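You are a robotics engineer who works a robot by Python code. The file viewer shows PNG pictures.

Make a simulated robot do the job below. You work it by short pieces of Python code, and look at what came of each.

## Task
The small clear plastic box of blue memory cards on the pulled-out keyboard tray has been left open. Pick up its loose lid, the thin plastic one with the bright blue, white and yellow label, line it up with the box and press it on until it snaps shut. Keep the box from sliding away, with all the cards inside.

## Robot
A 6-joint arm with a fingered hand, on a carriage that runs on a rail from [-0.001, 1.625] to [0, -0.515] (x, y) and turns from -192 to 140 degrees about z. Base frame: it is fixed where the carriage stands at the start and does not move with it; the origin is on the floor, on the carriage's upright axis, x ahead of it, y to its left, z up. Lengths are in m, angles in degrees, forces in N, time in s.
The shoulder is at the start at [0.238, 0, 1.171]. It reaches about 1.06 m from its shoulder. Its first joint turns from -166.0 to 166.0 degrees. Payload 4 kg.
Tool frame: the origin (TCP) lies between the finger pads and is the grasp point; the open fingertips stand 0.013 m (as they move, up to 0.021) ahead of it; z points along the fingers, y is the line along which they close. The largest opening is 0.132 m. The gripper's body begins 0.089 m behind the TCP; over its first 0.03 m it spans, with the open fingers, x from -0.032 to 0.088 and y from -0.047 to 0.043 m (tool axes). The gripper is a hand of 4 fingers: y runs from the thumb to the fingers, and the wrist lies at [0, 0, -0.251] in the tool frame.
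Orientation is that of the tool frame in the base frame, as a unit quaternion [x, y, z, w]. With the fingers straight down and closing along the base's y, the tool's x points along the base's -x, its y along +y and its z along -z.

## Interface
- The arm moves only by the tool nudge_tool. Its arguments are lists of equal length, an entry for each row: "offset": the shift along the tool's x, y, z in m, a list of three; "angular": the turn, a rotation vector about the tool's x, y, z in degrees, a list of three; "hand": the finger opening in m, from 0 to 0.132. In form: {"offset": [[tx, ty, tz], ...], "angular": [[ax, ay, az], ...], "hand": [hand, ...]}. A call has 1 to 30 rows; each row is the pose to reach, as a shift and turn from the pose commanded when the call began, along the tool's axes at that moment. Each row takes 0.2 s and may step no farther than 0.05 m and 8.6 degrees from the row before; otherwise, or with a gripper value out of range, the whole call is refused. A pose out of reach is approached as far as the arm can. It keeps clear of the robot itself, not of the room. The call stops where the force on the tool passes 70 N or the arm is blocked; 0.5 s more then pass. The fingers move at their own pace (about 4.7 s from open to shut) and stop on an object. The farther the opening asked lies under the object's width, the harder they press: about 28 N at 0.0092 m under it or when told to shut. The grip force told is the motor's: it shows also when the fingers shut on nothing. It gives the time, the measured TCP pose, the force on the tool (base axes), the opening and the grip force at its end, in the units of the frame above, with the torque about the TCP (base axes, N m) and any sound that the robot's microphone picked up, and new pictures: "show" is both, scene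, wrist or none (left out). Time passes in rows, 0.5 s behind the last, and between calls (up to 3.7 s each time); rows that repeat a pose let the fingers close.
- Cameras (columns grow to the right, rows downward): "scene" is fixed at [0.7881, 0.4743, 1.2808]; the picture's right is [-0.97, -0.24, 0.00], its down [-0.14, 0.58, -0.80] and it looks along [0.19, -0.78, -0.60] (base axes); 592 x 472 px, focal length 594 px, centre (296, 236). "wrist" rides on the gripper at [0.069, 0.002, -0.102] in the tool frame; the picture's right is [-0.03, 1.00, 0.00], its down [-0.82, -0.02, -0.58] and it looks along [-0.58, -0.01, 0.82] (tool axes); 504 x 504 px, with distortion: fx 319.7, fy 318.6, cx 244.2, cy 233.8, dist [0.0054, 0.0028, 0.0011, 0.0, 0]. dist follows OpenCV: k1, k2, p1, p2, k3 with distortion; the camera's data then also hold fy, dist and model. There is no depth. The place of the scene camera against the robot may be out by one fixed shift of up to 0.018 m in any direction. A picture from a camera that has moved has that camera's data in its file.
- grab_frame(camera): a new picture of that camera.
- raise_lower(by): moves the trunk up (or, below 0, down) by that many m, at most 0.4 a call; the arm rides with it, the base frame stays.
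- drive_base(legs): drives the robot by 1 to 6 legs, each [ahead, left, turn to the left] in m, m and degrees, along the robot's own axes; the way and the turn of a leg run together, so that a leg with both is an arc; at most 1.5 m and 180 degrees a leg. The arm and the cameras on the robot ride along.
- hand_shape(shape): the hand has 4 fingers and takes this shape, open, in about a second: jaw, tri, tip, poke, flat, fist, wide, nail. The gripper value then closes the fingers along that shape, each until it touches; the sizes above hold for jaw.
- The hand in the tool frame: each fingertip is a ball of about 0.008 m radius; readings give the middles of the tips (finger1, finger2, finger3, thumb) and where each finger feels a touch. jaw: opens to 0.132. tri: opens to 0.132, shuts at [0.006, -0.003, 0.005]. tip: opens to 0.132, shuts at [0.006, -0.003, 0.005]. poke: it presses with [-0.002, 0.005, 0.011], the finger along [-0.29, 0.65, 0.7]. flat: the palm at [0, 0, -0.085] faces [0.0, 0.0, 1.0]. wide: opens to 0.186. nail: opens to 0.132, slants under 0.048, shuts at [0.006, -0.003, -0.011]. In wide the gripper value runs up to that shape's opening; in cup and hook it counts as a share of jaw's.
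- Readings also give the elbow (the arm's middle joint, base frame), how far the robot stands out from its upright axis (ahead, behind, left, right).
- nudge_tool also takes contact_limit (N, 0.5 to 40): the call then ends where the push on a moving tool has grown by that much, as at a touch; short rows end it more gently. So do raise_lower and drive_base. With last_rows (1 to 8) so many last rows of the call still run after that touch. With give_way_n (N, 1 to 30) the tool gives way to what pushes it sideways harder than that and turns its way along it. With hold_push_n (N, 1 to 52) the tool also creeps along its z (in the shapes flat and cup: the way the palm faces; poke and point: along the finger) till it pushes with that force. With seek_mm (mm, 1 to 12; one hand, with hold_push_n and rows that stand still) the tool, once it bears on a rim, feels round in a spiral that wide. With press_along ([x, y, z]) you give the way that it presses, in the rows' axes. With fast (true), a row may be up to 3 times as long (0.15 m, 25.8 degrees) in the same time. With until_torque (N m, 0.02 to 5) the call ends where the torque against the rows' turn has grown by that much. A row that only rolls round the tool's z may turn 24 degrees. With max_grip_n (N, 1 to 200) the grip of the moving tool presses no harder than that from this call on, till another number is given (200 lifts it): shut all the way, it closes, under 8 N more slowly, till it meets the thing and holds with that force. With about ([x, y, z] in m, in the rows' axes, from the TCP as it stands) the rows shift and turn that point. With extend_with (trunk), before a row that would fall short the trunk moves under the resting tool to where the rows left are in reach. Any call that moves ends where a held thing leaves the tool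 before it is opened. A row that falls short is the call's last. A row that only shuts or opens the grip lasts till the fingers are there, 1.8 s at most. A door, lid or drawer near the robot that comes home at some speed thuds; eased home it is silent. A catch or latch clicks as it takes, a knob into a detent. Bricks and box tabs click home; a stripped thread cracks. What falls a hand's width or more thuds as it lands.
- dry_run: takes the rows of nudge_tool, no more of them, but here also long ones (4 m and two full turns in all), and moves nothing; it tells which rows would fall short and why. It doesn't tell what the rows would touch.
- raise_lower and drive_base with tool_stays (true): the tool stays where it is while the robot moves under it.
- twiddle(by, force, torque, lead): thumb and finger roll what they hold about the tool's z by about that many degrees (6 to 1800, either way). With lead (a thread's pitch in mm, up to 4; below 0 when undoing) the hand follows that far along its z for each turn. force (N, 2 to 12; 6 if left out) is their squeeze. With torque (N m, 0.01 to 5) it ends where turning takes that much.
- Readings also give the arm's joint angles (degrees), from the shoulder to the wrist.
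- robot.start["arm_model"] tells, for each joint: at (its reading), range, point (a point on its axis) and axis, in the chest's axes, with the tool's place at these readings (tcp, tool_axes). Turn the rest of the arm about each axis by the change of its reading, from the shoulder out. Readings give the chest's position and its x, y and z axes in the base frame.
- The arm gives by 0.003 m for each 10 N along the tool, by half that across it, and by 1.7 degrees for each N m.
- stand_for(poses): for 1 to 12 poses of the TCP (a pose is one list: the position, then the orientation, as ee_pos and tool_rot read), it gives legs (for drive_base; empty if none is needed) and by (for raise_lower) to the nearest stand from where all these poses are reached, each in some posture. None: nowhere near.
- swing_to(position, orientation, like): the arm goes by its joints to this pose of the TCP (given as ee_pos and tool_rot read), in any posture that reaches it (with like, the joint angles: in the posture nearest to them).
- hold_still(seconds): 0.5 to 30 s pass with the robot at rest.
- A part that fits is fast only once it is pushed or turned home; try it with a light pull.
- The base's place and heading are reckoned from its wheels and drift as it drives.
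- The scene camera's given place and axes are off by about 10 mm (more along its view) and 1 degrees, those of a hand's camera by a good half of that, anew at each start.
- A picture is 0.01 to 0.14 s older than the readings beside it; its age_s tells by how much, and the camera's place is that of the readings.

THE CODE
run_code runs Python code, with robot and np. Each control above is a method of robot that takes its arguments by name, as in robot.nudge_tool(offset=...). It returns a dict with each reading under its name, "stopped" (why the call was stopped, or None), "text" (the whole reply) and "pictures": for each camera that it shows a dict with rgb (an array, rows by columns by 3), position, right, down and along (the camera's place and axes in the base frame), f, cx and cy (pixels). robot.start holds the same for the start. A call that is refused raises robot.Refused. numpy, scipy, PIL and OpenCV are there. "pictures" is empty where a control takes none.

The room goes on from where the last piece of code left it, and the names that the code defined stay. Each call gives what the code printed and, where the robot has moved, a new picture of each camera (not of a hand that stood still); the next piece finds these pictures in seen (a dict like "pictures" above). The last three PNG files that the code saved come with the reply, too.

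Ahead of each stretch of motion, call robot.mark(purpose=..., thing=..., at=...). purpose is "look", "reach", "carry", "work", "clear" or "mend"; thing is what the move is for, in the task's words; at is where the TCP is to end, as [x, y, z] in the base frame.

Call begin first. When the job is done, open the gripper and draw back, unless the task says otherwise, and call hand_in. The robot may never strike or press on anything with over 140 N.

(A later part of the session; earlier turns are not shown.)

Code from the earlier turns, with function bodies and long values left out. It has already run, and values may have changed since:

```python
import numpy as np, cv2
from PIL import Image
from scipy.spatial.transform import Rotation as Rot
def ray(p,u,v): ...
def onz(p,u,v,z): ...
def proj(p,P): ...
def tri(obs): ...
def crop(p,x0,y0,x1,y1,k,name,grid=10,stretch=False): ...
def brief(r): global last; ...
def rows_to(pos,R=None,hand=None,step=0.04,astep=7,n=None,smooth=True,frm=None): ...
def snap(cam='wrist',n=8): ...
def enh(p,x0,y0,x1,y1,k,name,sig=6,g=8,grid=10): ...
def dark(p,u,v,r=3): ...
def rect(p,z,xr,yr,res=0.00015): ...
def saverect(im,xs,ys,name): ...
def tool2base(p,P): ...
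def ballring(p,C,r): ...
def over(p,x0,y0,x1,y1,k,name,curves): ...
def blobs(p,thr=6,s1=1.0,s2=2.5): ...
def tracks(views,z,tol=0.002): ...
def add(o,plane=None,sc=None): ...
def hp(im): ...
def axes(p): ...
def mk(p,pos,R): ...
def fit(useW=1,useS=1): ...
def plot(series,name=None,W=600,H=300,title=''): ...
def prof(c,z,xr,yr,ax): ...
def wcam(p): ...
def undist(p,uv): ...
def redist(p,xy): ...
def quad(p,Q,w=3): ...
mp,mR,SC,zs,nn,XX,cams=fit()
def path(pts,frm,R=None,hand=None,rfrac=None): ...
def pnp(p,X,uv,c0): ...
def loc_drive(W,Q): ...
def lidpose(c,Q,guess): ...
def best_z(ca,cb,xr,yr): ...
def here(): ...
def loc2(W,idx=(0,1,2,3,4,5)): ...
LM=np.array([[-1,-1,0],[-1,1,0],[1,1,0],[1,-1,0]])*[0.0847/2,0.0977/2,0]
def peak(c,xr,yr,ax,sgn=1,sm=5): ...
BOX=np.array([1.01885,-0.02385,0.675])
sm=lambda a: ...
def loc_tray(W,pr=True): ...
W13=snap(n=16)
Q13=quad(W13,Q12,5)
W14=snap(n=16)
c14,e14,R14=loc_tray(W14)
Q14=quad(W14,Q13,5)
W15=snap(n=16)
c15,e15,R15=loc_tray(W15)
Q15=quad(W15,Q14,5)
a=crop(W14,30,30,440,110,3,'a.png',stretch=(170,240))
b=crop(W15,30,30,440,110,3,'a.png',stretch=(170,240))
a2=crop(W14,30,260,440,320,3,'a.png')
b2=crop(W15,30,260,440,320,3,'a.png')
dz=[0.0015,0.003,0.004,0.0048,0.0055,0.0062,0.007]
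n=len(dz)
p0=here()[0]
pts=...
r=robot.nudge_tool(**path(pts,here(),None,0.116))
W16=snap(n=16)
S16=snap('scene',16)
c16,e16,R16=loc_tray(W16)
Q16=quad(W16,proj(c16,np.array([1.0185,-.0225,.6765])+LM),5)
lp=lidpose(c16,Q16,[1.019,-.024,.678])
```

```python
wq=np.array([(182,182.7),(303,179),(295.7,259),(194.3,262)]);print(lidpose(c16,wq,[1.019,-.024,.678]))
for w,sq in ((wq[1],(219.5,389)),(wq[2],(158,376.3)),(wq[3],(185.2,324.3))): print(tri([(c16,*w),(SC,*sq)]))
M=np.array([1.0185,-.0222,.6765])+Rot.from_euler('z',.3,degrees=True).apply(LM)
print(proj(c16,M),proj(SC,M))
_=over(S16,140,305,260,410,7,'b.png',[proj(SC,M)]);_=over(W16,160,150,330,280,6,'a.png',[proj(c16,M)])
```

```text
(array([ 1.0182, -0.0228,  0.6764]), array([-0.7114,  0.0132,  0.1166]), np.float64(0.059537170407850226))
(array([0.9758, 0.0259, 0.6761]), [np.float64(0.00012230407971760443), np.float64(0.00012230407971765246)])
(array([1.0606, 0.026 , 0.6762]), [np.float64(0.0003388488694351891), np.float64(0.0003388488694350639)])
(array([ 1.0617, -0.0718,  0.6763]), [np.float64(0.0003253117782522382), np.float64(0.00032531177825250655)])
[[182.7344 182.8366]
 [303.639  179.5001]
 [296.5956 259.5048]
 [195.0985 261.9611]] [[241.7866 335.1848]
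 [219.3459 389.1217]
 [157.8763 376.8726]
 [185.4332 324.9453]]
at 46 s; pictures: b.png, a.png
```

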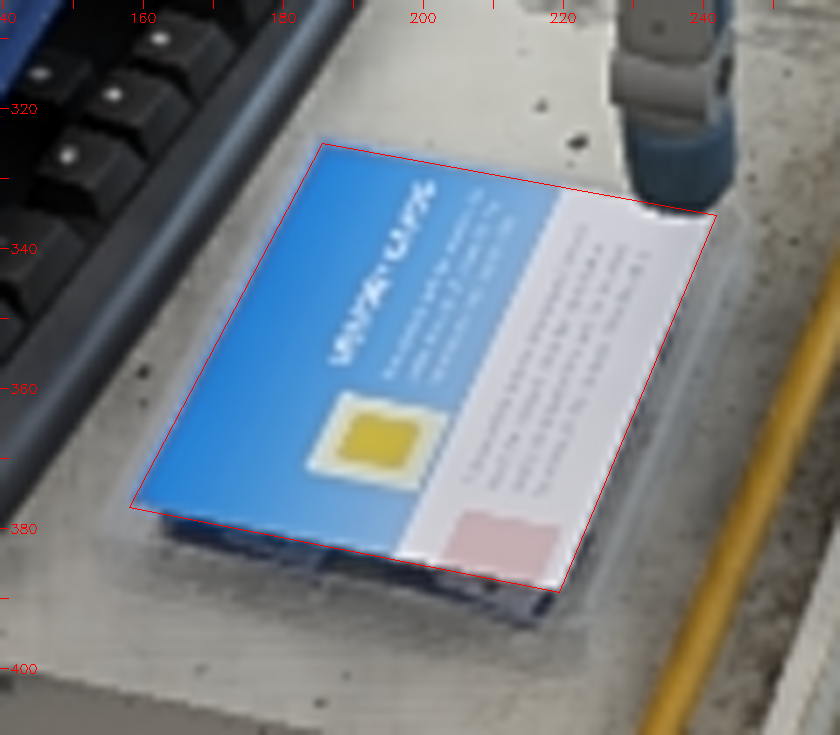

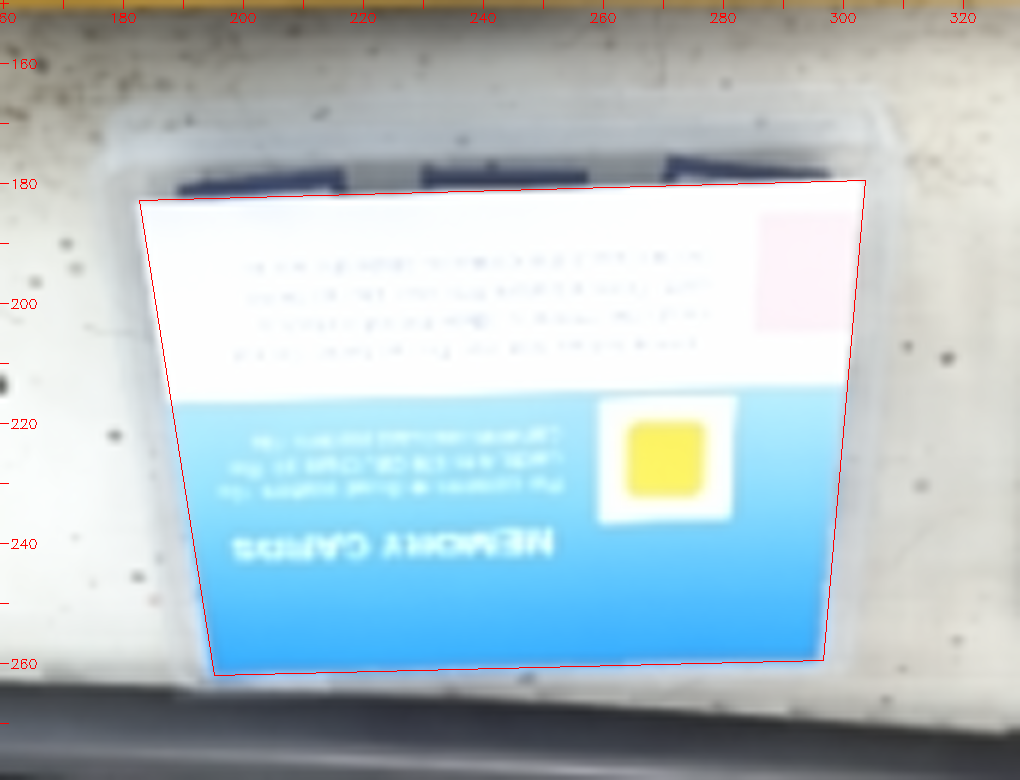

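Request:
hand_in()

```text
Handed in.
```

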